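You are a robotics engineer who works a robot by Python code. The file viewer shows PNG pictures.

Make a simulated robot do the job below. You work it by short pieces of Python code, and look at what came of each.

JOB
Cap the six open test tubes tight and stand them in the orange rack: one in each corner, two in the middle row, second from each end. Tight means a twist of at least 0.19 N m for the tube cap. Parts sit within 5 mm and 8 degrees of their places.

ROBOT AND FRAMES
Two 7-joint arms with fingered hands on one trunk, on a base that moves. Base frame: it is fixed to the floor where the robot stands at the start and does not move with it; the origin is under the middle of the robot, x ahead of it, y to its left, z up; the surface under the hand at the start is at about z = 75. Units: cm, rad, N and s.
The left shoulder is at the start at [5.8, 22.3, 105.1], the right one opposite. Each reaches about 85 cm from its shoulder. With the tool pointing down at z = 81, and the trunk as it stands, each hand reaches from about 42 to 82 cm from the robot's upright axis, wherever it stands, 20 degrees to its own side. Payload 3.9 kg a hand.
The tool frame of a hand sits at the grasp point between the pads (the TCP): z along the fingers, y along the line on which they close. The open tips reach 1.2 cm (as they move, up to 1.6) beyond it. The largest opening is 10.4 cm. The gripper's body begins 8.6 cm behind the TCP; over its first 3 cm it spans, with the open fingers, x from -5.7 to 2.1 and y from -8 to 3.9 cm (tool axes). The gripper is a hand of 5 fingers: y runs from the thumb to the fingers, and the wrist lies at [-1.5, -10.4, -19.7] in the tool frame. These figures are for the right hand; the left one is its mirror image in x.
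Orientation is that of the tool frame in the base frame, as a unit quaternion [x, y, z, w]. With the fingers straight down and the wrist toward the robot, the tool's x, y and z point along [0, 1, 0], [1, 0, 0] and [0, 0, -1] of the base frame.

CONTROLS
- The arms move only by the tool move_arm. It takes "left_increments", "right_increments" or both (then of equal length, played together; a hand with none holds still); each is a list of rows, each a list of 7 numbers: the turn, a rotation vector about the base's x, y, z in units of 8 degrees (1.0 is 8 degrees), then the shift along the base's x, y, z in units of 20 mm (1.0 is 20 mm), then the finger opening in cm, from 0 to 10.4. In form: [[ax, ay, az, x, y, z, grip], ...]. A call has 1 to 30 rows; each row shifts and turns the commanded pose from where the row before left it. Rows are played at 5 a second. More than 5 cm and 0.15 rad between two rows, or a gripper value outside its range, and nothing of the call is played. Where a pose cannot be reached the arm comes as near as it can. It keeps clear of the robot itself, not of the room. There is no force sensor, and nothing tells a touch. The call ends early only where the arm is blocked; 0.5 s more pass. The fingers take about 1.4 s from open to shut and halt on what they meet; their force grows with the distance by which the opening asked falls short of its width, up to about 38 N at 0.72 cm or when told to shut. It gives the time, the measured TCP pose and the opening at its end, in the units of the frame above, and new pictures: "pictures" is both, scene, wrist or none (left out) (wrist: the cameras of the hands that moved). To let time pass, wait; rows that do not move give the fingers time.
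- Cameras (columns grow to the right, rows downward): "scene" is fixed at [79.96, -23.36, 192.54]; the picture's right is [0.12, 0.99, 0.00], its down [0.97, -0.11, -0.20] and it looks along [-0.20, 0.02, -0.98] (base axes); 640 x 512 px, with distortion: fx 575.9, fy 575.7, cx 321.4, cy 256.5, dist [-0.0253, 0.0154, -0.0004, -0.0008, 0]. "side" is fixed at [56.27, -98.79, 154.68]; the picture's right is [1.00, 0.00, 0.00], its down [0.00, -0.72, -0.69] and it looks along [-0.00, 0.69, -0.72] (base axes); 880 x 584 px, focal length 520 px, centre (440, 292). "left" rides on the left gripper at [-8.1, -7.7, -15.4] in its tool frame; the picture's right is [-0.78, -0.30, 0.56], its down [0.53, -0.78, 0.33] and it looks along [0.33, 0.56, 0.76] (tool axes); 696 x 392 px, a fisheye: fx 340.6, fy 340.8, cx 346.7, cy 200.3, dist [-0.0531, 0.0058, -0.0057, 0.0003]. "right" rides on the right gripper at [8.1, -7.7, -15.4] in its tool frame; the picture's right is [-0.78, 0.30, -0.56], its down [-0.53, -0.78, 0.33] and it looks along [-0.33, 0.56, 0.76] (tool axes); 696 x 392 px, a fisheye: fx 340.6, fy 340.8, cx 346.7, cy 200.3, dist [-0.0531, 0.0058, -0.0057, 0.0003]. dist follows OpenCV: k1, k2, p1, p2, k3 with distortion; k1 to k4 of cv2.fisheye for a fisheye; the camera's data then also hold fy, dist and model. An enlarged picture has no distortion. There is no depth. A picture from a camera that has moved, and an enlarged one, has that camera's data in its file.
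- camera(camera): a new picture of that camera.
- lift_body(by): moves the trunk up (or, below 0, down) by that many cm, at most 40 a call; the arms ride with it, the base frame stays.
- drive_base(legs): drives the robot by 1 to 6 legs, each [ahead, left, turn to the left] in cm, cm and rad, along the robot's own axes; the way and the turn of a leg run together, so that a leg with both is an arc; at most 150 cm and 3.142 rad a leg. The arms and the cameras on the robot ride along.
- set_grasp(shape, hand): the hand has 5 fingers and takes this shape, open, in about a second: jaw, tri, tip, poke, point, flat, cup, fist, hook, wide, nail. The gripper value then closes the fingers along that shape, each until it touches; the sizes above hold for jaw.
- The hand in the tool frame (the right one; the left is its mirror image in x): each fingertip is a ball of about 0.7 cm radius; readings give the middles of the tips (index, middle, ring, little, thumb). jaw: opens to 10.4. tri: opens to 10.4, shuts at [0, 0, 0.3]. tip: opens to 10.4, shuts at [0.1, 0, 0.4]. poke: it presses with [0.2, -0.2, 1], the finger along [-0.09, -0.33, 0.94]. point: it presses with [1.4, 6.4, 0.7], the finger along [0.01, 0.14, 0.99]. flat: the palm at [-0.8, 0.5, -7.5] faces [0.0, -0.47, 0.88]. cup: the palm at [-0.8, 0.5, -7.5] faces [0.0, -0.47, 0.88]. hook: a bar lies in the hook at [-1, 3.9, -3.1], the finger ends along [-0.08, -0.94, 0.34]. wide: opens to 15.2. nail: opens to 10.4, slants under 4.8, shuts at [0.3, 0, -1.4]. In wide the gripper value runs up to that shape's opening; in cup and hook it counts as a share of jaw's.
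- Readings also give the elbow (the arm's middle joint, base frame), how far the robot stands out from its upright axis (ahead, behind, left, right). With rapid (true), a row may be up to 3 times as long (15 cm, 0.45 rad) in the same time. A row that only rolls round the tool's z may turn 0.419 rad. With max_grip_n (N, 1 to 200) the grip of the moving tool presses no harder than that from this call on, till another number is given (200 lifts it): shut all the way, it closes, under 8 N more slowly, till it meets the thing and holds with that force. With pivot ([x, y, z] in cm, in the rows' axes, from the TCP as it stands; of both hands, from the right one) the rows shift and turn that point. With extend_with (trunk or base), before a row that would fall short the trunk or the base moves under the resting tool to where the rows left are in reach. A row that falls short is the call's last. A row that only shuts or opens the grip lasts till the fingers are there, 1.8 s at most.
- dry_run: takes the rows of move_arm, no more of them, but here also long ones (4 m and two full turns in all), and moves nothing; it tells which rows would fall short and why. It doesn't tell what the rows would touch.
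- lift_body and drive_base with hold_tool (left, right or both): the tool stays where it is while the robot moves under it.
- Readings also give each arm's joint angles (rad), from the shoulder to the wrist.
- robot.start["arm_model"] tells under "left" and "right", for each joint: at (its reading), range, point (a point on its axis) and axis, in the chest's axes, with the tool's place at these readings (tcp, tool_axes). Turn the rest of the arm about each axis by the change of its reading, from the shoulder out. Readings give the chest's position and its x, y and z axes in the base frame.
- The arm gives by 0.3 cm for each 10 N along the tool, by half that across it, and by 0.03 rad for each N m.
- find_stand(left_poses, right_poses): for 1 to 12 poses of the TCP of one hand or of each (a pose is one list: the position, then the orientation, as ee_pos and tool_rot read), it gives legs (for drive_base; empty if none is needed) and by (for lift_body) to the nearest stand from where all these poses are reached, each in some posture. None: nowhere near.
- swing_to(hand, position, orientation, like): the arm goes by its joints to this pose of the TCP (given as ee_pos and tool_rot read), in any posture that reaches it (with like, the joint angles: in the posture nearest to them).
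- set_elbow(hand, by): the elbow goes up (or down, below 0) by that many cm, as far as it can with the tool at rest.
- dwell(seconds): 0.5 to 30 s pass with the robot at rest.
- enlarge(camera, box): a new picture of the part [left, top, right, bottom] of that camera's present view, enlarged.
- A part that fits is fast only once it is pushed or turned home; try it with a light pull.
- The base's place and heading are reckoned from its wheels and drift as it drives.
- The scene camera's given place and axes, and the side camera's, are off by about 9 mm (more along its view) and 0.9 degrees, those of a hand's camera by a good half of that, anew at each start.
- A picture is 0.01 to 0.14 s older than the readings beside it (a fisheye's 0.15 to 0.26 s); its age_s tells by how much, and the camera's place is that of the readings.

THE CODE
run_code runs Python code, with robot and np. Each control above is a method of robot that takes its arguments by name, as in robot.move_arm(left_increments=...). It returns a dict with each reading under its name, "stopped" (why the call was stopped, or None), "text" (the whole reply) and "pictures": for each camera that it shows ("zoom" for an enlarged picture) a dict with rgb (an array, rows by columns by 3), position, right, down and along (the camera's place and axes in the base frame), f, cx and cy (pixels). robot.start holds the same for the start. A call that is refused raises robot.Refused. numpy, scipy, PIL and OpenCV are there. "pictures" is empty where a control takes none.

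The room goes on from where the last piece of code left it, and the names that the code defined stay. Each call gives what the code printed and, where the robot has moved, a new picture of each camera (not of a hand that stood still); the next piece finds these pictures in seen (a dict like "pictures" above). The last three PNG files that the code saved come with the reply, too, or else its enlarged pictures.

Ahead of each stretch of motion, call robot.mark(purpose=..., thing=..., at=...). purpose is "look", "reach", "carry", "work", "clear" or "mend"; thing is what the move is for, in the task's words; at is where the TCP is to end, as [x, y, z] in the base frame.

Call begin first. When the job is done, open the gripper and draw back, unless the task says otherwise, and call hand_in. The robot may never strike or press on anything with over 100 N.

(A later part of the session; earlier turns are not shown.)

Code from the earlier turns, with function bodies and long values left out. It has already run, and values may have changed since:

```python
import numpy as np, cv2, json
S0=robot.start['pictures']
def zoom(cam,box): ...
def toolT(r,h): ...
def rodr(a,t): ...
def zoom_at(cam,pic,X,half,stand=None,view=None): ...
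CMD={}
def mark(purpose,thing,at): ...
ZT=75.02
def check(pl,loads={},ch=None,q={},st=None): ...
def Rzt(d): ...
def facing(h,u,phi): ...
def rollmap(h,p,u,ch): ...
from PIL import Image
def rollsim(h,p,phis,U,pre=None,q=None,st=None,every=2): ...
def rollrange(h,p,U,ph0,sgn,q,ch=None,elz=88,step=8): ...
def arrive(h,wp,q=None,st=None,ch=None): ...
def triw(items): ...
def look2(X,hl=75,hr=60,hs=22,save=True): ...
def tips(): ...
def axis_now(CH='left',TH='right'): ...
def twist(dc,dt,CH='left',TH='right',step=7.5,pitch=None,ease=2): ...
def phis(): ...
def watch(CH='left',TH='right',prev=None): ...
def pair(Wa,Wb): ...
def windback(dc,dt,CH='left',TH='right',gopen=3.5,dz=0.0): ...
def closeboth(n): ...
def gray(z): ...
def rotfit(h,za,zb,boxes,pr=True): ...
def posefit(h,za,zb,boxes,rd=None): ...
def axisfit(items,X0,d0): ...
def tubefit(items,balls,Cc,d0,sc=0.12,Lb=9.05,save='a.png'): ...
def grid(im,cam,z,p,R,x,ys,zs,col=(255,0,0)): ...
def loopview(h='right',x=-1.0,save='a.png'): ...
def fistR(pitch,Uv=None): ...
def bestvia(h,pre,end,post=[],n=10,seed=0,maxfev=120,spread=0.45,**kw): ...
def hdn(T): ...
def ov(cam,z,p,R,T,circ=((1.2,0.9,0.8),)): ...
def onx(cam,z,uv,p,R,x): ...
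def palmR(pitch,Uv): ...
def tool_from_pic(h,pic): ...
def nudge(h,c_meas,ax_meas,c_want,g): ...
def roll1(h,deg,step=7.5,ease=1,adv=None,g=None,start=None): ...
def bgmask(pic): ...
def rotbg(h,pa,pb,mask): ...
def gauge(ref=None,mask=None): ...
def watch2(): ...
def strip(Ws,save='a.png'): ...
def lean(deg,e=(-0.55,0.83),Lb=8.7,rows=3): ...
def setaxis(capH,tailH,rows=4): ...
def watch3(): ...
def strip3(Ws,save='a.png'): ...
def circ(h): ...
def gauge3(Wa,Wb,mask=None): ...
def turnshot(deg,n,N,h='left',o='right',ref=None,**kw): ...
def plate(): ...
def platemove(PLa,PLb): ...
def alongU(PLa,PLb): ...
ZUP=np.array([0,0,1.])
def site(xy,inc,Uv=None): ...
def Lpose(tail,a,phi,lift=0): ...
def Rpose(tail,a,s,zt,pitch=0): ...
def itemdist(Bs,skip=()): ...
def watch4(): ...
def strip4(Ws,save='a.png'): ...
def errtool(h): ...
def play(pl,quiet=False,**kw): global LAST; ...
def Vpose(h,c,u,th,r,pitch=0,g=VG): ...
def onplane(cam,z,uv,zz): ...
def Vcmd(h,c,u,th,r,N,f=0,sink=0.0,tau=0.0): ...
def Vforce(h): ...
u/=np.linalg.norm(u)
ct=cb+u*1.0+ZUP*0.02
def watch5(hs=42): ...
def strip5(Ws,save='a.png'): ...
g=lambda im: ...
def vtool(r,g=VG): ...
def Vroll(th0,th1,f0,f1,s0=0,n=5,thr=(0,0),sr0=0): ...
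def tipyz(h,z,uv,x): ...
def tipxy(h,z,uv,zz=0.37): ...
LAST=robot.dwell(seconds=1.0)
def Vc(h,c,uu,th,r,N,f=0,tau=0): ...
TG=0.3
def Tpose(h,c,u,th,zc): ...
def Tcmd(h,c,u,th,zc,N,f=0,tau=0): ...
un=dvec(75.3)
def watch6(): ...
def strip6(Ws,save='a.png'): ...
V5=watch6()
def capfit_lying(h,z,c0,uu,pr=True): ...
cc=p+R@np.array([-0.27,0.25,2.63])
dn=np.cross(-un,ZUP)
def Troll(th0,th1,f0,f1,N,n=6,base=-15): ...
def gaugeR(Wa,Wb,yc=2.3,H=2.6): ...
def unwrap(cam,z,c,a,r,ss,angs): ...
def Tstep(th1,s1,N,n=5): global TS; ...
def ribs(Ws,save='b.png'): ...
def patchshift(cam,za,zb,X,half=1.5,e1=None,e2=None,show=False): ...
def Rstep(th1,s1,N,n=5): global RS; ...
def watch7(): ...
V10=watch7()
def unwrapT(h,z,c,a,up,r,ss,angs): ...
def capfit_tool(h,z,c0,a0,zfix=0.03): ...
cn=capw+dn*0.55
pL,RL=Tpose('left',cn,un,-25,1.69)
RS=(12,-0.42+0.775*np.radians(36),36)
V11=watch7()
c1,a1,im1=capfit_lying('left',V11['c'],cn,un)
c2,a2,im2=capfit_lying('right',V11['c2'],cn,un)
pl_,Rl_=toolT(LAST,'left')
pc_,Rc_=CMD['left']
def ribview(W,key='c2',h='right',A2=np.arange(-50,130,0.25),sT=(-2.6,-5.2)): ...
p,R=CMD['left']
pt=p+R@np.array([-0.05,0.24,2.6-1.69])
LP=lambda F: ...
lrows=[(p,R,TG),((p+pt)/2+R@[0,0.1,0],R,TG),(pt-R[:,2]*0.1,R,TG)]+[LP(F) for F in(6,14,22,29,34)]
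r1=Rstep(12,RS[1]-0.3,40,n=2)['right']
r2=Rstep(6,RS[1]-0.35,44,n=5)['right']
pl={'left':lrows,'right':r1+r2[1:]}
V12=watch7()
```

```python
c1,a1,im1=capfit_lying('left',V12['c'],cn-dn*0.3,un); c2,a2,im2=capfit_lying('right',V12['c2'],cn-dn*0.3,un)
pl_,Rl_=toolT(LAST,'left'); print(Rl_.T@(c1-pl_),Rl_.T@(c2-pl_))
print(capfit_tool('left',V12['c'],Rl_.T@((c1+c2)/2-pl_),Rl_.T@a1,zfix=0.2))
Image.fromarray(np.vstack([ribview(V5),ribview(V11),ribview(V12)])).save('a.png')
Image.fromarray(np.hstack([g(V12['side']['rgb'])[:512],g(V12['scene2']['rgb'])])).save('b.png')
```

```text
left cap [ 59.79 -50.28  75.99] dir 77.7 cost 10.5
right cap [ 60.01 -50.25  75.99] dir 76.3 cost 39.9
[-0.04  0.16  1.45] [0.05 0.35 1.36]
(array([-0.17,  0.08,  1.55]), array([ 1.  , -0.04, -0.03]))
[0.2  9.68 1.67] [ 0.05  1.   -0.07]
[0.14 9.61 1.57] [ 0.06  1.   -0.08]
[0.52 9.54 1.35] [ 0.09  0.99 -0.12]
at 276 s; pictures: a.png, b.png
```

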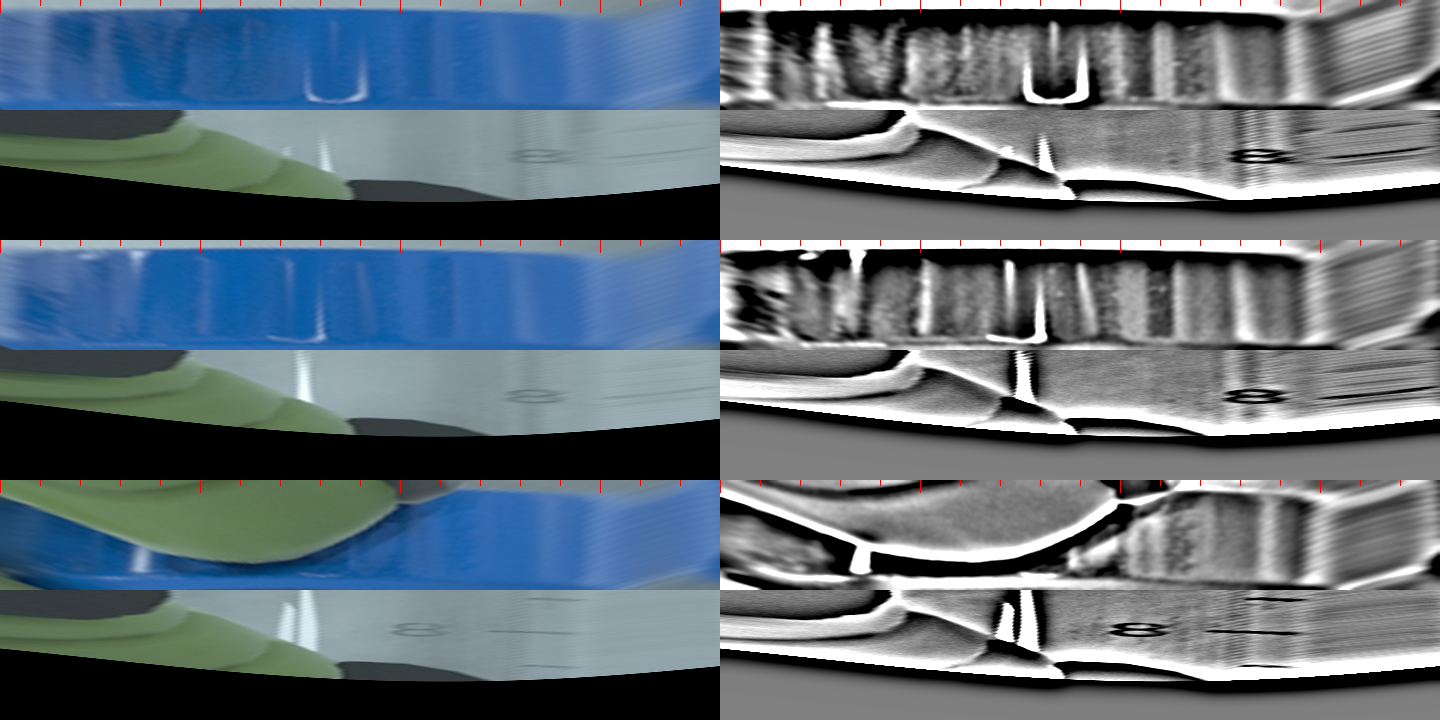

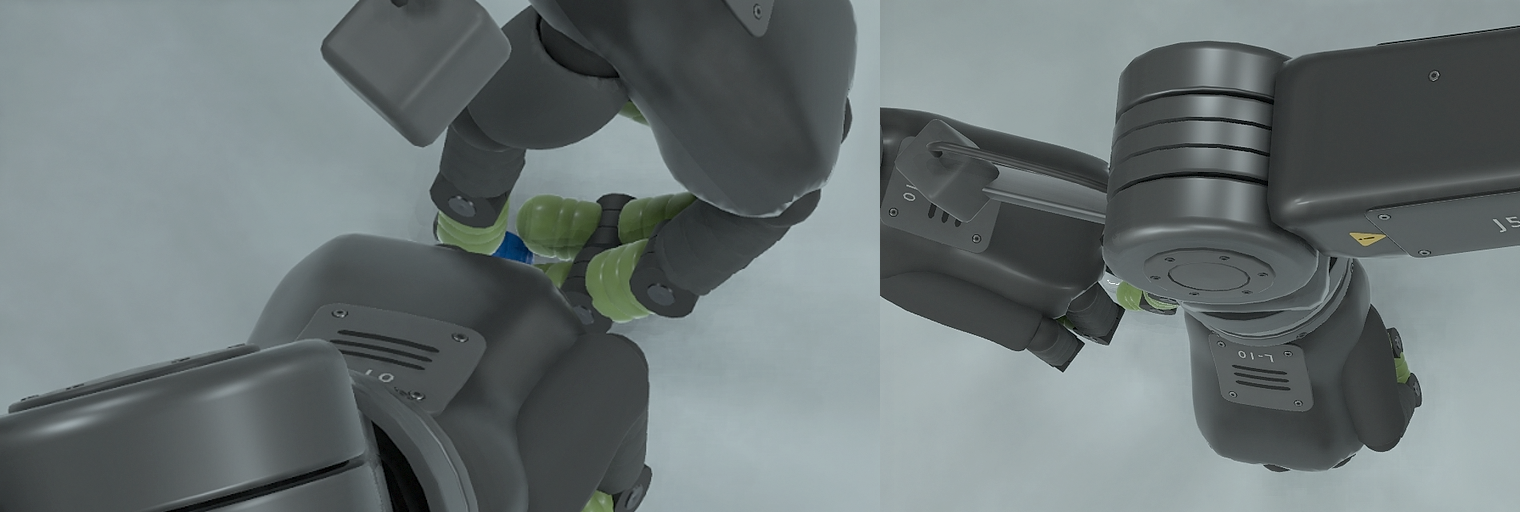

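```python
pl_,Rl_=toolT(LAST,'left'); capw=pl_+Rl_@np.array([-0.1,0.15,1.48]); capw[2]=ZT+0.98
def Lturn(dth,ds,dz,n):
    """turn the left about the cap's axis, keeping the press offset's direction in the room"""
    global capw,pnom
    pc_,Rc_=CMD['left']; off=pc_-pnom; ps=[(pc_,Rc_,TG)]
    for t in np.arange(1,n+1)/n:
        Q=rodr(-un,np.radians(dth*t)); pn=capw+Q@(pnom-capw)+dn*ds*t
        ps.append((pn+off-ZUP*dz*t,Q@Rc_,TG))
    pnom=pn; capw=capw+dn*ds; return ps
pnom=pl_.copy()
pl={'left':Lturn(14,0.05,0.2,5),'right':Rstep(-10,RS[1]-0.4,44,n=5)['right']}; check(pl)
mark('work','tube cap',pl['left'][-1][0]); play(pl)
print(Vforce('left'),Vforce('right'))
V13=watch7(); strip6([V12,V13])
Image.fromarray(np.vstack([ribview(V11),ribview(V12),ribview(V13)])).save('b.png')
```

```text
left: arm-table 18.2 hand-table -0.2 rack 24.1(row 0) joint margin 0.44(j2) maxdq 0.06 ikerr 0.000 end q [ 1.81  0.05 -1.9   1.49  1.2  -1.28  1.69] elbow [ 58. -19. 107.]
right: arm-table 16.3 hand-table -0.1 rack 53.3(row 0) joint margin 0.66(j6) maxdq 0.08 ikerr 0.000 end q [ 1.52  0.61 -1.49  1.15  2.06 -1.35 -1.17] elbow [ 29. -73.  99.]
left-right clearance [1.5 1.8 2.5 2.4 2.1 1.9]
left t=277.2 pos [ 59.63 -50.26  77.19] err [0.45 0.05 0.81] rot err [-0.   -0.02  0.01] grip 0.32
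right t=277.2 pos [ 57.91 -59.91  77.45] err [-0.01  0.15  1.12] rot err [ 0.02 -0.01  0.01] grip 2.86
[ 25.  23. -11.] [38. -9. -9.]
left w 0.32 [[-1.05, 1.32, 0.57], [0.91, 1.19, 0.48], [-0.01, -1.05, 0.36]]
right w 2.86 [[1.05, 2.05, 0.43], [-0.94, 2.31, 0.41], [-0.14, -2.16, 0.24]]
[0.14 9.61 1.57] [ 0.06  1.   -0.08]
[0.52 9.54 1.35] [ 0.09  0.99 -0.12]
[0.69 9.62 1.48] [ 0.08  0.99 -0.1 ]
at 278 s; pictures: scene, right, left, side, a.png, b.png
```

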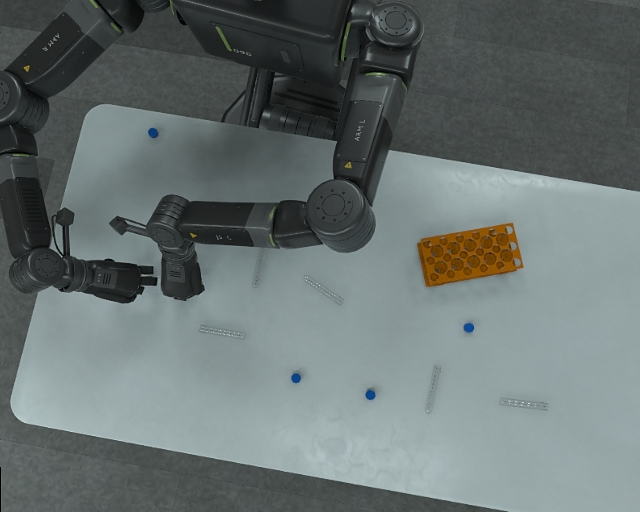

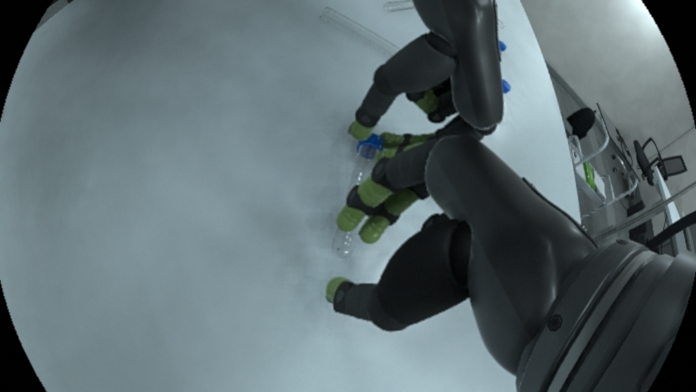

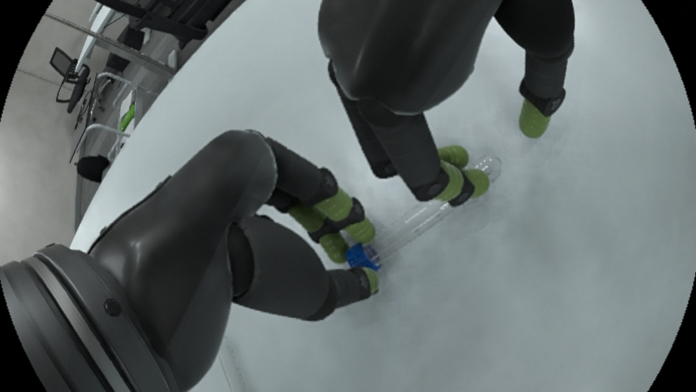

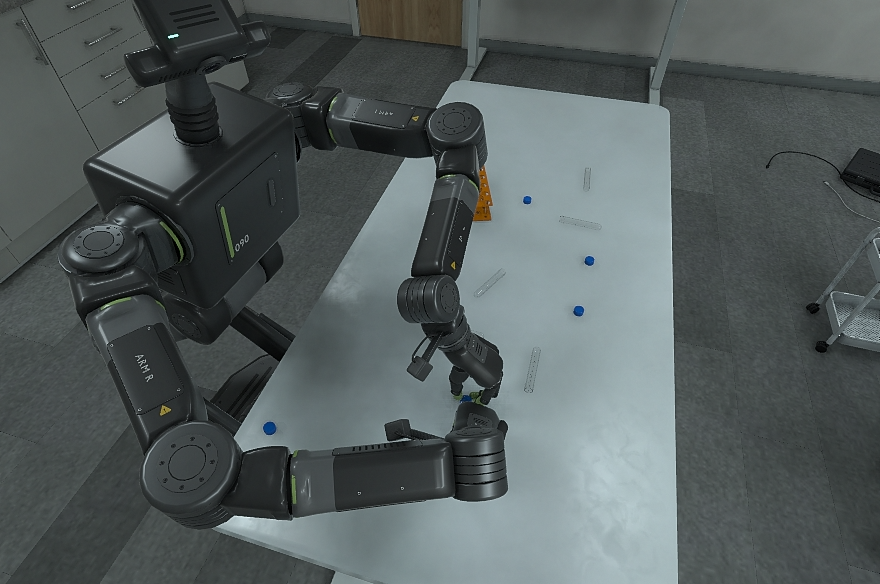

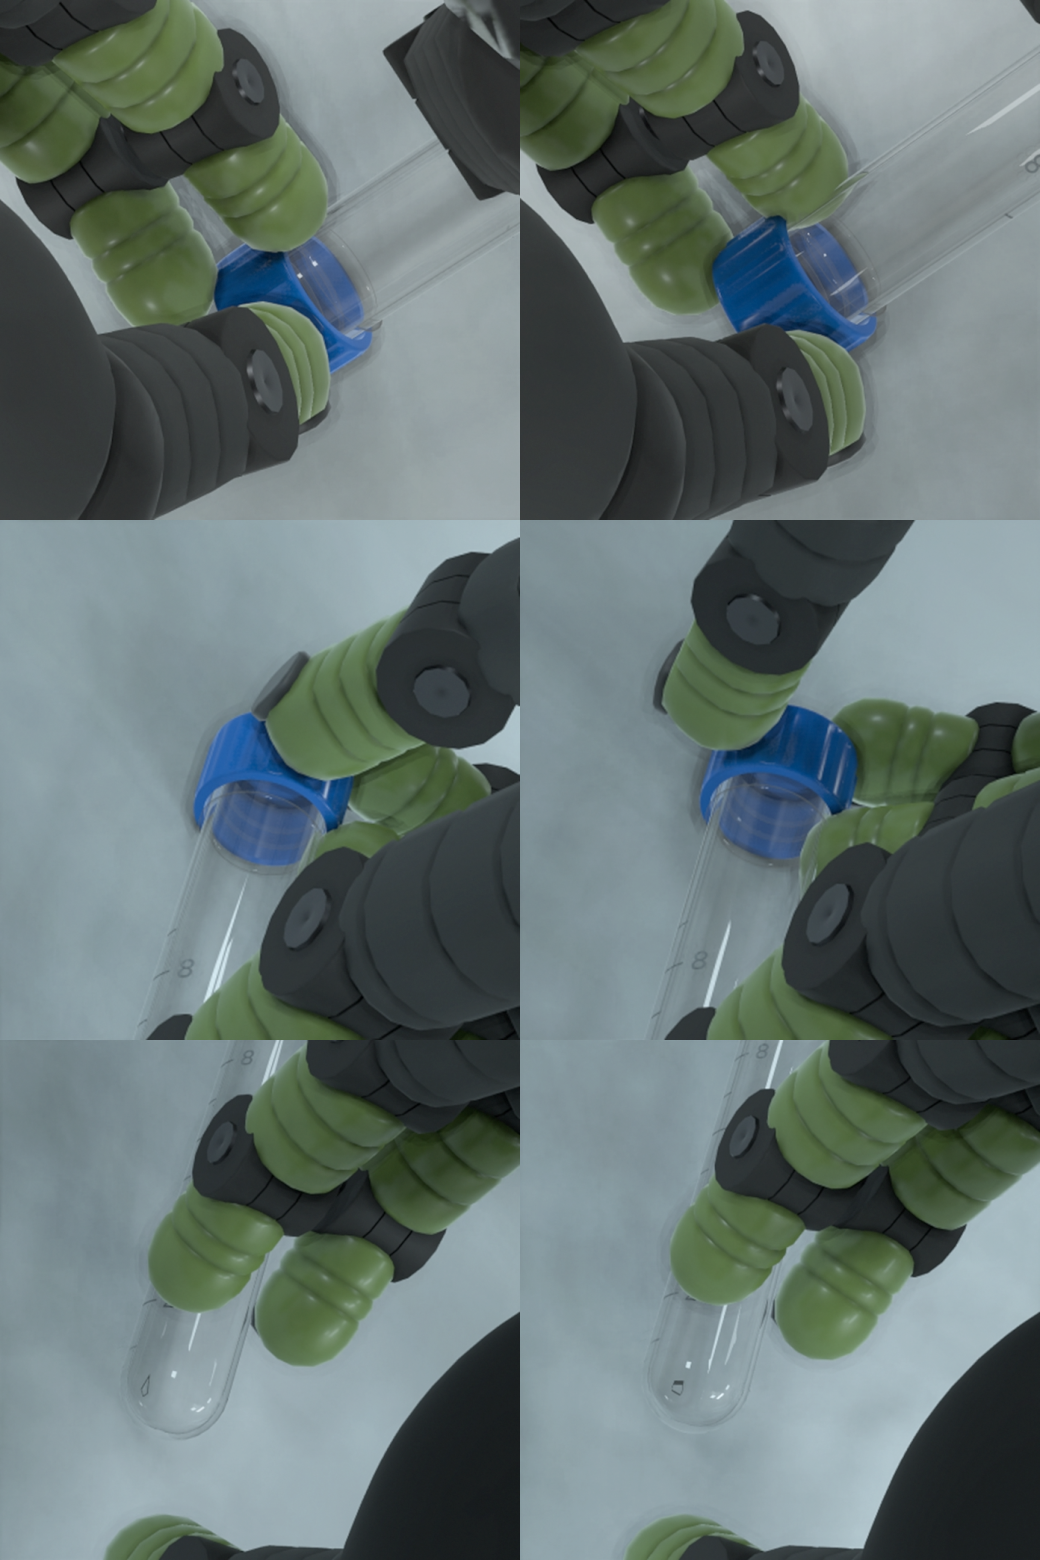

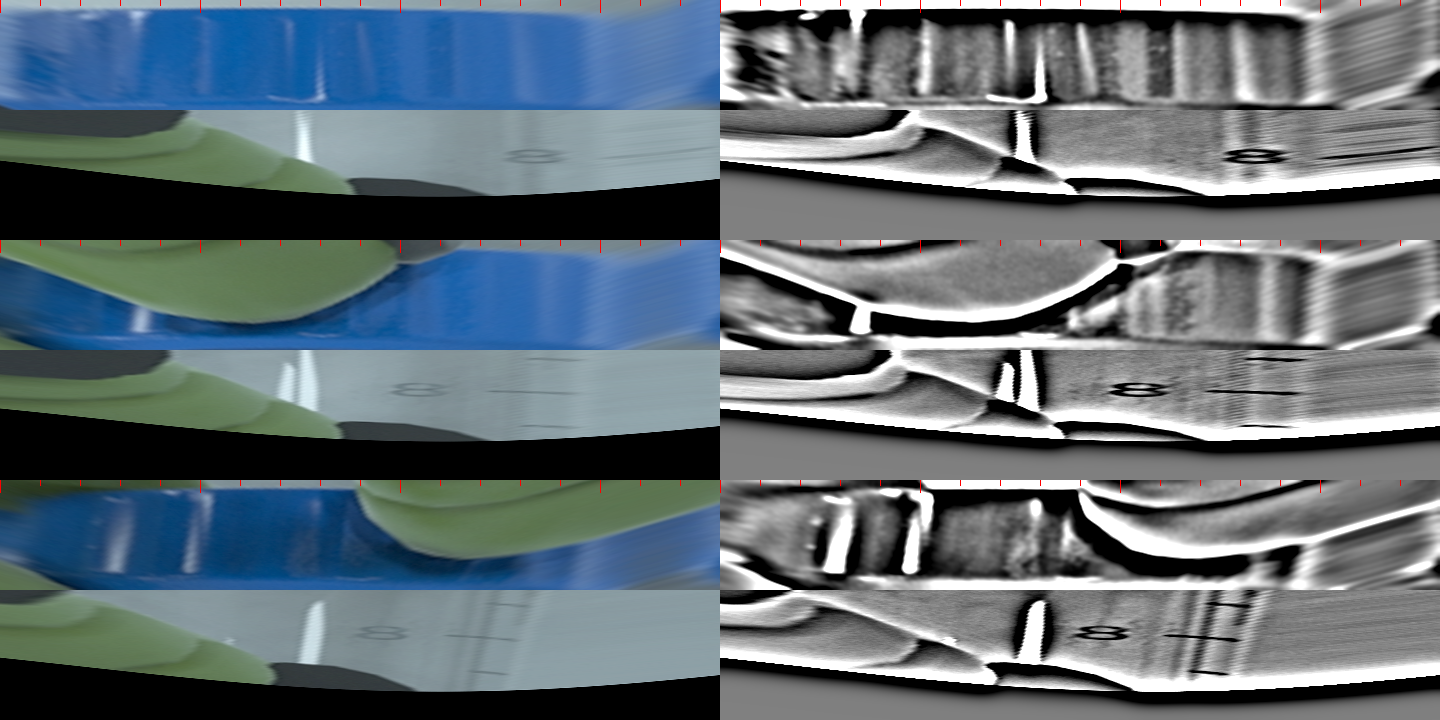

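```python
pl=Rstep(-25,RS[1]-0.5,46,n=5); check(pl)
mark('work','test tube',pl['right'][-1][0]); play(pl)
print(Vforce('left'),Vforce('right'))
V14=watch7(); strip6([V13,V14])
def ribviewL(W,c0,A2=np.arange(-50,130,0.25)):
    c,a=capfit_tool('left',W['c'],np.array(c0),np.array([1,-0.02,-0.02])); up=np.array([0,0,-1.]); up-=(up@a)*a; up/=np.linalg.norm(up)
    im=unwrapT('left',W['c'],c,a,up,0.975,np.linspace(0.6,-0.6,110),A2).astype(np.float32); G_=im.sum(2); hp=cv2.GaussianBlur(G_,(0,0),1.5)-cv2.GaussianBlur(G_,(0,0),12)
    im2=unwrapT('left',W['m'],c,a,up,0.775,np.linspace(-2.6,-5.2,130),A2).astype(np.float32); G2=im2.sum(2); hp2=G2-cv2.GaussianBlur(G2,(0,0),10)
    print(c,a); o=np.hstack([np.vstack([g(im),g(im2)]),np.repeat(np.clip(128+np.vstack([hp*5,hp2*3]),0,255)[...,None],3,2).astype(np.uint8)])
    for x in range(-50,130,10):
        for k_ in(0,len(A2)): cv2.line(o,(k_+(x+50)*4,0),(k_+(x+50)*4,12 if x%50==0 else 5),(255,0,0),1)
    return o
Image.fromarray(np.vstack([ribviewL(V13,(-0.1,0.2,0.9)),ribviewL(V14,(-0.1,0.3,0.9))])).save('b.png')
```

```text
right: arm-table 14.5 hand-table -0.3 rack 53.8(row 0) joint margin 0.36(j6) maxdq 0.12 ikerr 0.000 end q [ 1.53  0.37 -1.49  0.68  2.14 -1.65 -1.24] elbow [ 35. -68.  99.]
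left-right clearance [1.9 1.9 1.9 1.8 1.9 1.9]
right t=279.3 pos [ 58.42 -60.15  77.56] err [-0.3   0.15  1.27] rot err [ 0.03 -0.    0.01] grip 2.73
[ 14.   7. -16.] [ 54. -36.  -4.]
left w 0.63 [[-1.08, 1.58, 0.64], [1.04, 0.6, 0.25], [0.03, -0.99, 0.18]]
right w 2.73 [[0.66, 2.19, 0.41], [-0.8, 1.81, 0.25], [-0.14, -2.16, 0.24]]
[-0.26  0.11  1.  ] [ 1.   -0.05 -0.03]
[-0.26  0.42  0.69] [ 0.99 -0.13 -0.02]
at 279 s; pictures: scene, right, left, side, a.png, b.png
```

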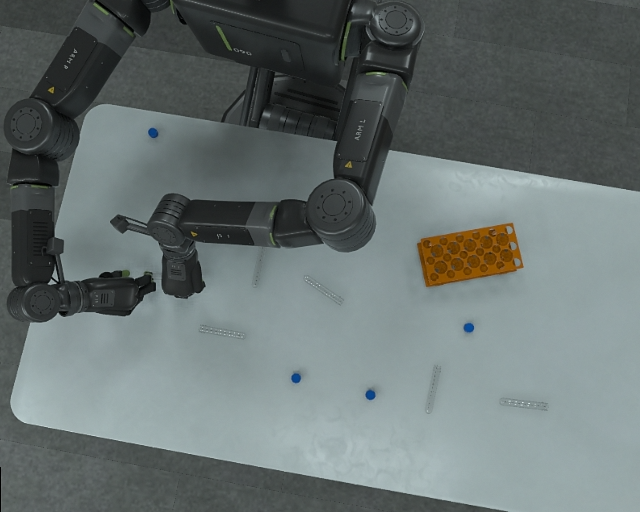

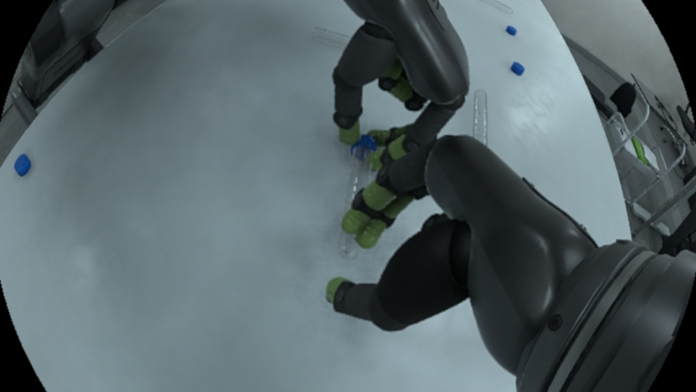

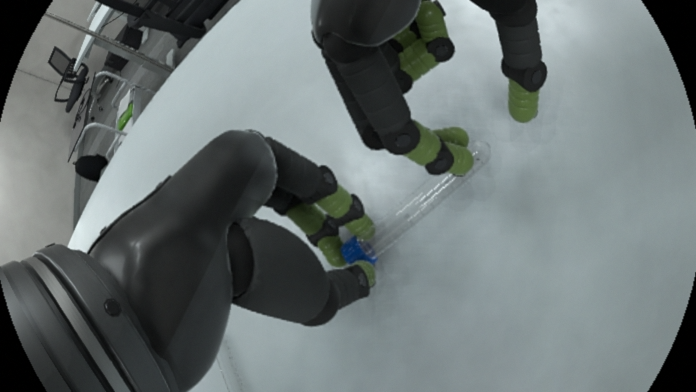

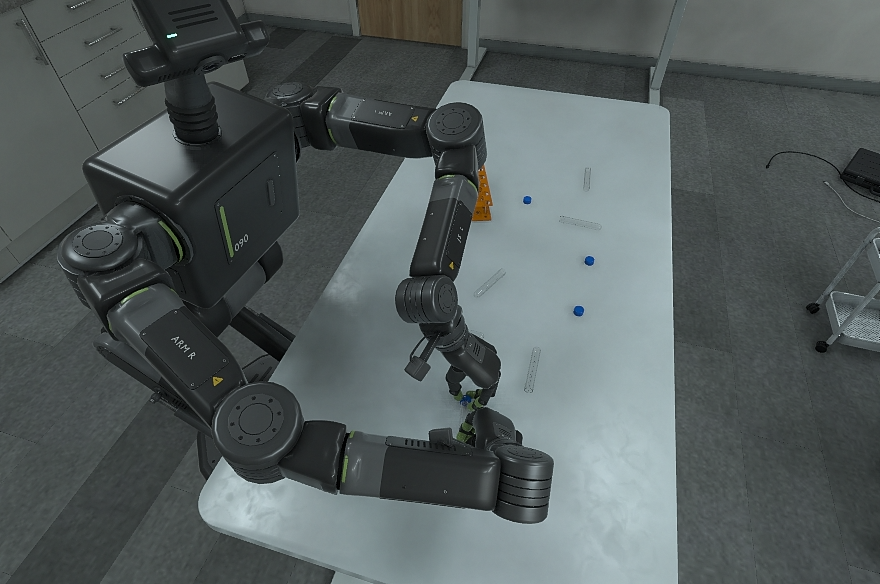

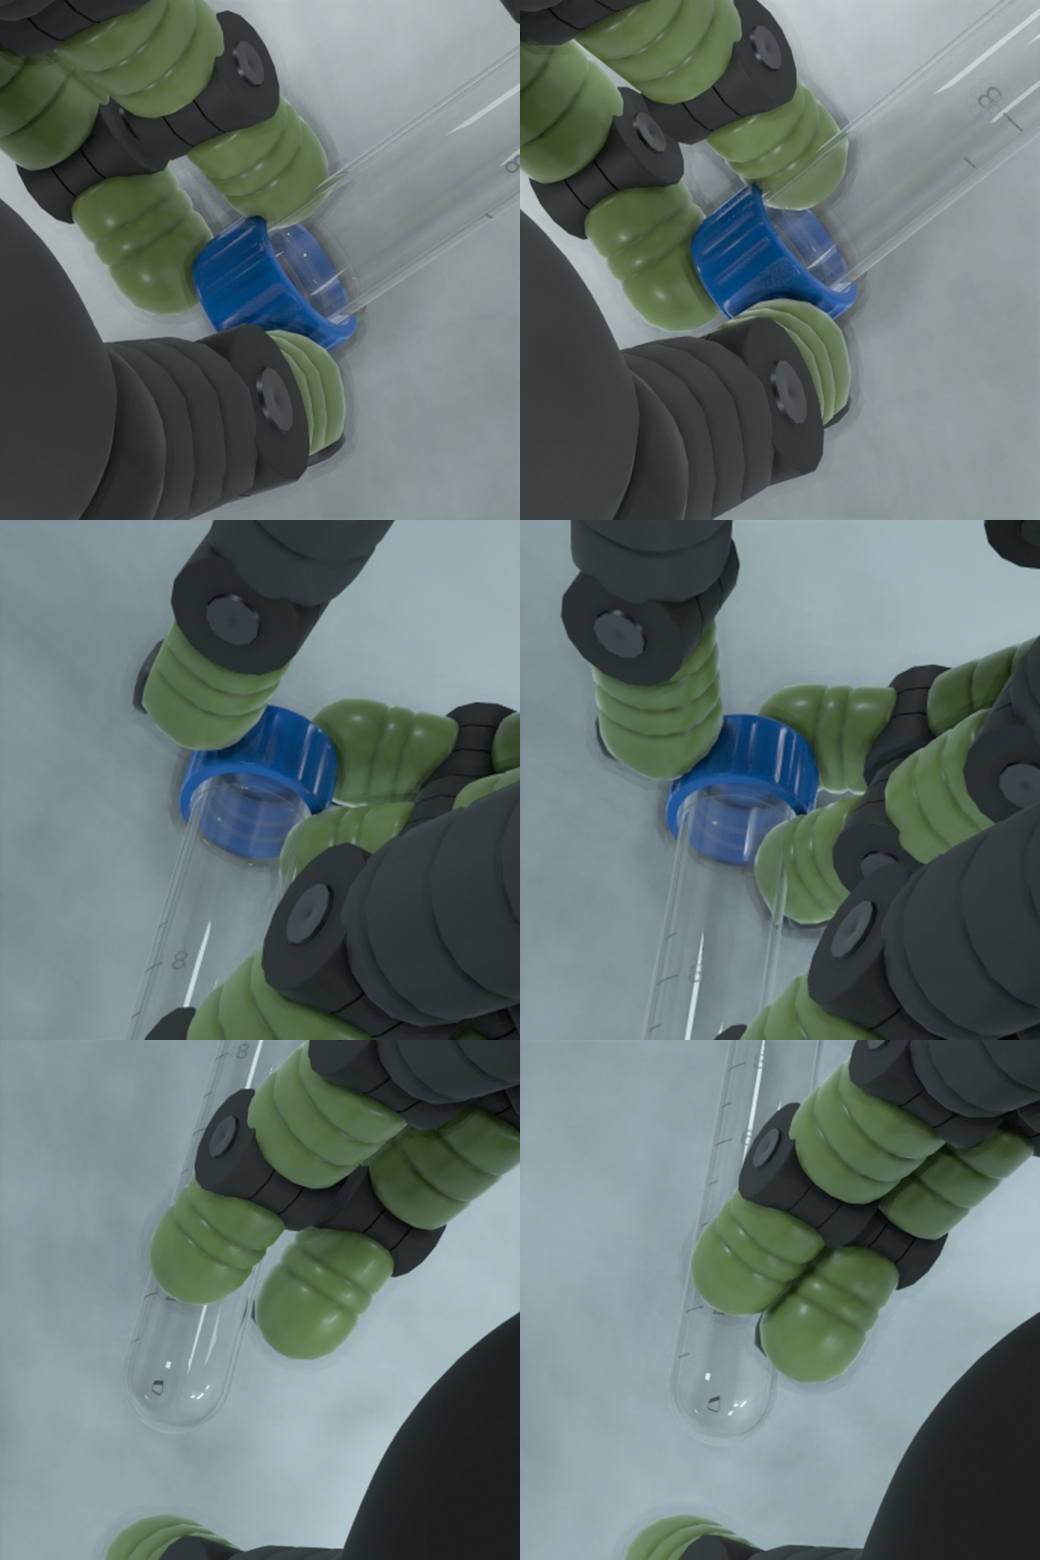

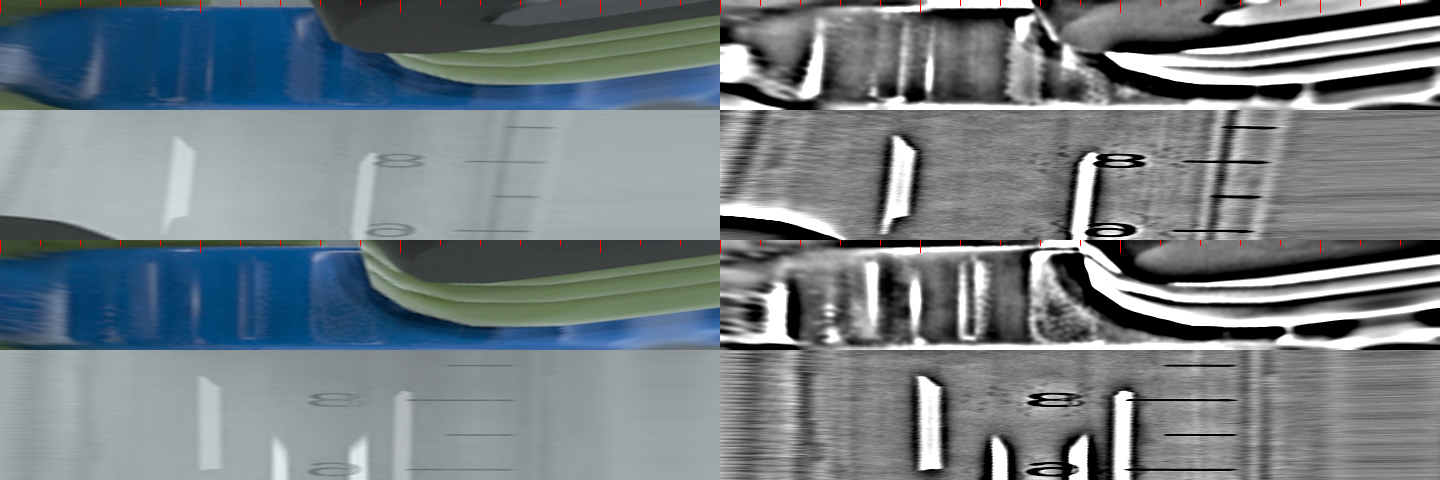

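```python
za=zoom('left',[415,115,505,205]); zb=zoom('right',[310,190,400,280])
Image.fromarray(np.hstack([g(za['rgb']),g(zb['rgb'])])).save('a.png')
zs=zoom_at('side',S0['side'],ct+ZUP*1.5,22); zc=zoom_at('scene',S0['scene'],ct+u*3,22)
Image.fromarray(np.hstack([g(zs['rgb'])[:512],g(zc['rgb'])])).save('b.png')
print(LAST['text'])
```

```text
time: 279.3
left_ee_pos: [59.39, -50.12, 76.8]
left_tool_rot: [0.787, 0.61, -0.057, -0.071]
left_grip_width: 0.63
left_shape: tri
left_fingertips: [[-1.08, 1.58, 0.64], [1.04, 0.6, 0.25], [2.38, -0.74, -6.16], [3.65, -0.72, -6.75], [0.03, -0.99, 0.18]]
left_joint angles: [1.812, 0.07, -1.887, 1.51, 1.187, -1.29, 1.702]
left_elbow: [58.4, -18.71, 106.95]
right_ee_pos: [58.42, -60.15, 77.56]
right_tool_rot: [0.14, 0.968, 0.028, -0.208]
right_grip_width: 2.73
right_shape: tri
right_fingertips: [[0.66, 2.19, 0.41], [-0.8, 1.81, 0.25], [-2.49, -0.73, -5.6], [-3.61, -0.82, -6.26], [-0.14, -2.16, 0.24]]
right_joint angles: [1.534, 0.379, -1.463, 0.698, 2.143, -1.676, -1.223]
right_elbow: [35.21, -68.57, 99.1]
right joints allow a turn about the tool's z of: [3.491, -0.175]
trunk travel left (down, up): [-17.5, 21.6]
robot x, y, heading: [14.01, -24.14, -0.391]
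stands out: [70.6, 42.5, 29.1, 39.0]
chest position: [15.74, -25.12, 105.66]
chest axes: [[0.9103, -0.3798, -0.1646], [0.3851, 0.9229, 0.0004], [0.1518, -0.0637, 0.9864]]
at 279 s; pictures: a.png, b.png
```

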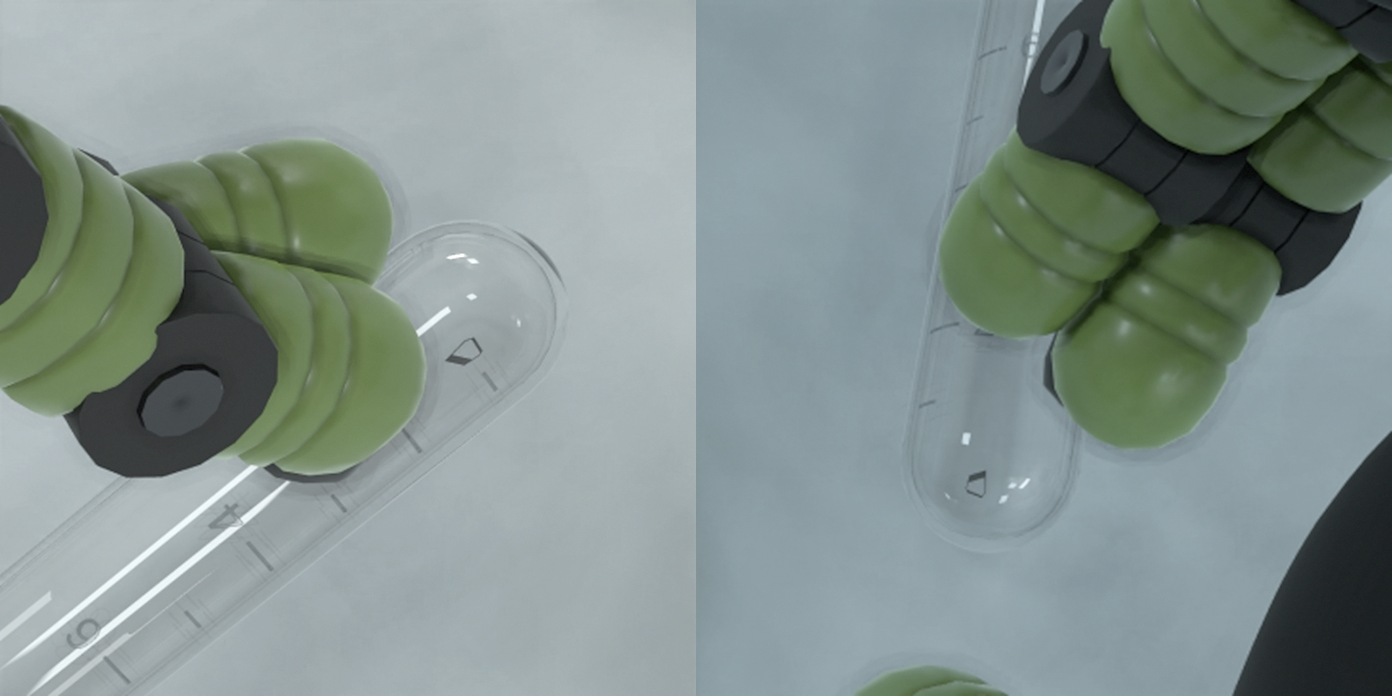

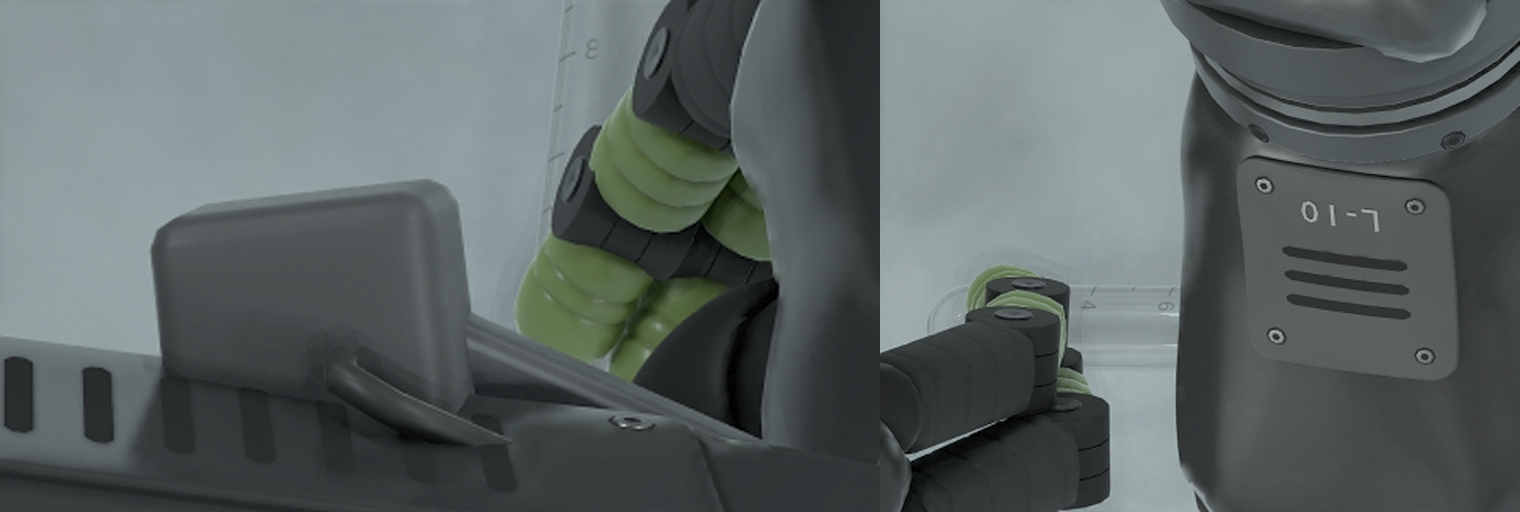

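```python
def haspic(o,depth=0):
    if isinstance(o,dict):
        if 'rgb' in o: return True
        return depth<2 and any(haspic(v,depth+1) for v in o.values())
    if isinstance(o,(list,tuple)) and depth<2: return any(haspic(v,depth+1) for v in o[:20])
    return False
for k_,v in list(globals().items()):
    if not k_.startswith('_') and haspic(v):
        rd=v.get('rd') if isinstance(v,dict) else None
        if isinstance(v,dict) and 'time' in v: rd=v
        print(k_,type(v).__name__,list(v.keys())[:8] if isinstance(v,dict) else len(v),(rd['time'],rd['left_shape'],rd['right_shape']) if isinstance(rd,dict) and 'time' in rd else '')
```

```text
seen dict ['scene', 'right', 'left', 'side'] 
v dict ['c', 't', 'scene', 'side'] 
z1 dict ['position', 'right', 'down', 'along', 'f', 'cx', 'cy', 'age_s'] 
z2 dict ['position', 'right', 'down', 'along', 'f', 'cx', 'cy', 'age_s'] 
z3 dict ['stopped', 'text', '2.73 times; it has an f, cx and cy of its own', 'pictures'] 
S0 dict ['scene', 'right', 'left', 'side'] 
Z dict ['left', 'right', 'scene', 'side'] 
z dict ['position', 'right', 'down', 'along', 'f', 'cx', 'cy', 'age_s'] 
zl dict ['position', 'right', 'down', 'along', 'f', 'cx', 'cy', 'age_s'] 
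zr dict ['position', 'right', 'down', 'along', 'f', 'cx', 'cy', 'age_s'] 
pic dict ['position', 'right', 'down', 'along', 'f', 'cx', 'cy', 'age_s'] 
W dict ['L', 'R', 'rd', 'c', 't', 'c2', 'scene', 'm'] (270.5, 'tri', 'tri')
zA dict ['position', 'right', 'down', 'along', 'f', 'cx', 'cy', 'age_s'] 
zB dict ['position', 'right', 'down', 'along', 'f', 'cx', 'cy', 'age_s'] 
z2b dict ['position', 'right', 'down', 'along', 'f', 'cx', 'cy', 'age_s'] 
zC dict ['position', 'right', 'down', 'along', 'f', 'cx', 'cy', 'age_s'] 
z2c dict ['position', 'right', 'down', 'along', 'f', 'cx', 'cy', 'age_s'] 
rr dict ['stopped', 'text', 'taken', 'pictures'] 
zD dict ['position', 'right', 'down', 'along', 'f', 'cx', 'cy', 'age_s'] 
z2d dict ['position', 'right', 'down', 'along', 'f', 'cx', 'cy', 'age_s'] 
zE dict ['position', 'right', 'down', 'along', 'f', 'cx', 'cy', 'age_s'] 
zF dict ['position', 'right', 'down', 'along', 'f', 'cx', 'cy', 'age_s'] 
zG dict ['position', 'right', 'down', 'along', 'f', 'cx', 'cy', 'age_s'] 
zS dict ['position', 'right', 'down', 'along', 'f', 'cx', 'cy', 'age_s'] 
zH dict ['position', 'right', 'down', 'along', 'f', 'cx', 'cy', 'age_s'] 
zT0 dict ['position', 'right', 'down', 'along', 'f', 'cx', 'cy', 'age_s'] 
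zs dict ['position', 'right', 'down', 'along', 'f', 'cx', 'cy', 'age_s'] 
zT1 dict ['position', 'right', 'down', 'along', 'f', 'cx', 'cy', 'age_s'] 
zc dict ['position', 'right', 'down', 'along', 'f', 'cx', 'cy', 'age_s'] 
zs0 dict ['position', 'right', 'down', 'along', 'f', 'cx', 'cy', 'age_s'] 
zs1 dict ['position', 'right', 'down', 'along', 'f', 'cx', 'cy', 'age_s'] 
zs2 dict ['position', 'right', 'down', 'along', 'f', 'cx', 'cy', 'age_s'] 
zr2 dict ['position', 'right', 'down', 'along', 'f', 'cx', 'cy', 'age_s'] 
zs3 dict ['position', 'right', 'down', 'along', 'f', 'cx', 'cy', 'age_s'] 
zr3 dict ['position', 'right', 'down', 'along', 'f', 'cx', 'cy', 'age_s'] 
zs_ dict ['position', 'right', 'down', 'along', 'f', 'cx', 'cy', 'age_s'] 
zc_ dict ['position', 'right', 'down', 'along', 'f', 'cx', 'cy', 'age_s'] 
zw dict ['position', 'right', 'down', 'along', 'f', 'cx', 'cy', 'age_s'] 
zl_ dict ['position', 'right', 'down', 'along', 'f', 'cx', 'cy', 'age_s'] 
zs4 dict ['position', 'right', 'down', 'along', 'f', 'cx', 'cy', 'age_s'] 
zr4 dict ['position', 'right', 'down', 'along', 'f', 'cx', 'cy', 'age_s'] 
zs5 dict ['position', 'right', 'down', 'along', 'f', 'cx', 'cy', 'age_s'] 
zr5 dict ['position', 'right', 'down', 'along', 'f', 'cx', 'cy', 'age_s'] 
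zs6 dict ['position', 'right', 'down', 'along', 'f', 'cx', 'cy', 'age_s'] 
zr6 dict ['position', 'right', 'down', 'along', 'f', 'cx', 'cy', 'age_s'] 
zs7 dict ['position', 'right', 'down', 'along', 'f', 'cx', 'cy', 'age_s'] 
zr7 dict ['position', 'right', 'down', 'along', 'f', 'cx', 'cy', 'age_s'] 
zs8 dict ['position', 'right', 'down', 'along', 'f', 'cx', 'cy', 'age_s'] 
zr8 dict ['position', 'right', 'down', 'along', 'f', 'cx', 'cy', 'age_s'] 
zs9 dict ['position', 'right', 'down', 'along', 'f', 'cx', 'cy', 'age_s'] 
zr9 dict ['position', 'right', 'down', 'along', 'f', 'cx', 'cy', 'age_s'] 
zs10 dict ['position', 'right', 'down', 'along', 'f', 'cx', 'cy', 'age_s'] 
zr10 dict ['position', 'right', 'down', 'along', 'f', 'cx', 'cy', 'age_s'] 
zs11 dict ['position', 'right', 'down', 'along', 'f', 'cx', 'cy', 'age_s'] 
zr11 dict ['position', 'right', 'down', 'along', 'f', 'cx', 'cy', 'age_s'] 
zs12 dict ['position', 'right', 'down', 'along', 'f', 'cx', 'cy', 'age_s'] 
zr12 dict ['position', 'right', 'down', 'along', 'f', 'cx', 'cy', 'age_s'] 
out list 3 
zsA dict ['position', 'right', 'down', 'along', 'f', 'cx', 'cy', 'age_s'] 
zrA dict ['position', 'right', 'down', 'along', 'f', 'cx', 'cy', 'age_s'] 
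zc2 dict ['position', 'right', 'down', 'along', 'f', 'cx', 'cy', 'age_s'] 
zl2 dict ['position', 'right', 'down', 'along', 'f', 'cx', 'cy', 'age_s'] 
v0 tuple 3 
zt dict ['position', 'right', 'down', 'along', 'f', 'cx', 'cy', 'age_s'] 
v1 tuple 3 
ps_ dict ['position', 'right', 'down', 'along', 'f', 'cx', 'cy', 'age_s'] 
W0 dict ['c', 't', 'scene', 'L', 'R', 'rd'] (236.5, 'tri', 'tri')
W1 dict ['c', 't', 'scene', 'L', 'R', 'rd'] (237.5, 'tri', 'tri')
W2 dict ['c', 't', 'scene', 'L', 'R', 'rd'] (238.4, 'tri', 'tri')
W3 dict ['c', 't', 'scene', 'L', 'R', 'rd'] (239.8, 'tri', 'tri')
W4 dict ['c', 't', 'scene', 'side'] 
W5 dict ['c', 't', 'scene', 'side'] 
W6 dict ['c', 't', 'scene', 'side'] 
W7 dict ['c', 't', 'scene', 'side'] 
z2_ dict ['position', 'right', 'down', 'along', 'f', 'cx', 'cy', 'age_s'] 
LV tuple 3 
REF dict ['position', 'right', 'down', 'along', 'f', 'cx', 'cy', 'fy'] 
items list 3 
V0 dict ['L', 'R', 'rd', 'c', 't', 'scene'] (249.0, 'tri', 'tri')
V1 dict ['L', 'R', 'rd', 'c', 't', 'scene'] (250.8, 'tri', 'tri')
G1 dict ['position', 'right', 'down', 'along', 'f', 'cx', 'cy', 'fy'] 
V2 dict ['L', 'R', 'rd', 'c', 't', 'scene'] (252.0, 'tri', 'tri')
za dict ['position', 'right', 'down', 'along', 'f', 'cx', 'cy', 'age_s'] 
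zb dict ['position', 'right', 'down', 'along', 'f', 'cx', 'cy', 'age_s'] 
V3 dict ['L', 'R', 'rd', 'c', 't', 'scene'] (254.9, 'tri', 'tri')
G3 dict ['position', 'right', 'down', 'along', 'f', 'cx', 'cy', 'fy'] 
V4 dict ['L', 'R', 'rd', 'c', 't', 'scene'] (257.7, 'tri', 'tri')
G4 dict ['position', 'right', 'down', 'along', 'f', 'cx', 'cy', 'fy'] 
V5 dict ['L', 'R', 'rd', 'c', 't', 'c2', 'scene'] (261.4, 'tri', 'tri')
G5 dict ['position', 'right', 'down', 'along', 'f', 'cx', 'cy', 'fy'] 
PL0 list 2 
V6 dict ['L', 'R', 'rd', 'c', 't', 'c2', 'scene'] (263.9, 'tri', 'tri')
G6 dict ['position', 'right', 'down', 'along', 'f', 'cx', 'cy', 'fy'] 
PL1 list 2 
Y0 dict ['c', 't', 'scene', 'side', 'R', 'rd'] (211.5, 'tri', 'tri')
Y1 dict ['c', 't', 'scene', 'side', 'R', 'rd'] (215.1, 'tri', 'tri')
Ys list 4 
Pq dict ['right', 'left'] 
Zc dict ['scene', 'right', 'left'] 
X0 dict ['c', 't', 'scene', 'side', 'R', 'rd'] (224.9, 'tri', 'tri')
X1 dict ['c', 't', 'scene', 'side', 'R', 'rd'] (226.0, 'tri', 'tri')
PL2 list 2 
A0 dict ['c', 't', 'scene', 'L', 'R', 'rd'] (234.8, 'tri', 'tri')
A1 dict ['c', 't', 'scene', 'L', 'R', 'rd'] (236.5, 'tri', 'tri')
V7 dict ['L', 'R', 'rd', 'c', 't', 'c2', 'scene'] (265.7, 'tri', 'tri')
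V8 dict ['L', 'R', 'rd', 'c', 't', 'c2', 'scene'] (267.4, 'tri', 'tri')
Vs list 9 
V9 dict ['L', 'R', 'rd', 'c', 't', 'c2', 'scene'] (268.9, 'tri', 'tri')
V10 dict ['L', 'R', 'rd', 'c', 't', 'c2', 'scene', 'm'] (270.5, 'tri', 'tri')
V11 dict ['L', 'R', 'rd', 'c', 't', 'c2', 'scene', 'm'] (273.6, 'tri', 'tri')
V12 dict ['L', 'R', 'rd', 'c', 't', 'c2', 'scene', 'm'] (275.6, 'tri', 'tri')
V13 dict ['L', 'R', 'rd', 'c', 't', 'c2', 'scene', 'm'] (277.2, 'tri', 'tri')
V14 dict ['L', 'R', 'rd', 'c', 't', 'c2', 'scene', 'm'] (279.3, 'tri', 'tri')
at 279 s; pictures: none, as the robot has not moved
```

```python
def pics(o,name):
    if isinstance(o,dict):
        if 'rgb' in o: return [(name,o)]
        return sum([pics(v,name+'.'+str(k)) for k,v in o.items() if isinstance(v,(dict,list,tuple))],[])
    if isinstance(o,(list,tuple)): return sum([pics(v,name+'.'+str(i)) for i,v in enumerate(o) if isinstance(v,(dict,list,tuple))],[])
    return []
L_=sum([pics(globals()[n],n) for n in ['LV','PL0','PL1','PL2','Pq','Zc','out','v0','v1','v','zt','ps_','z2_','zw','zl_','zc2','zl2','zsA','zrA','items','REF','zc_','zs_']],[])
th=[]
for n,z in L_:
    im=np.zeros((200,240,3),np.uint8); r=z['rgb']; s=min(200/r.shape[0],240/r.shape[1]); t=cv2.resize(g(r),None,fx=s,fy=s,interpolation=cv2.INTER_AREA); im[:t.shape[0],:t.shape[1]]=t[:200,:240]; cv2.putText(im,n,(2,14),0,0.5,(255,0,0),1); th.append(im)
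while len(th)%7: th.append(np.zeros((200,240,3),np.uint8))
Image.fromarray(np.vstack([np.hstack(th[i:i+7]) for i in range(0,len(th),7)])).save('a.png')
```

```text
at 279 s; pictures: a.png
```

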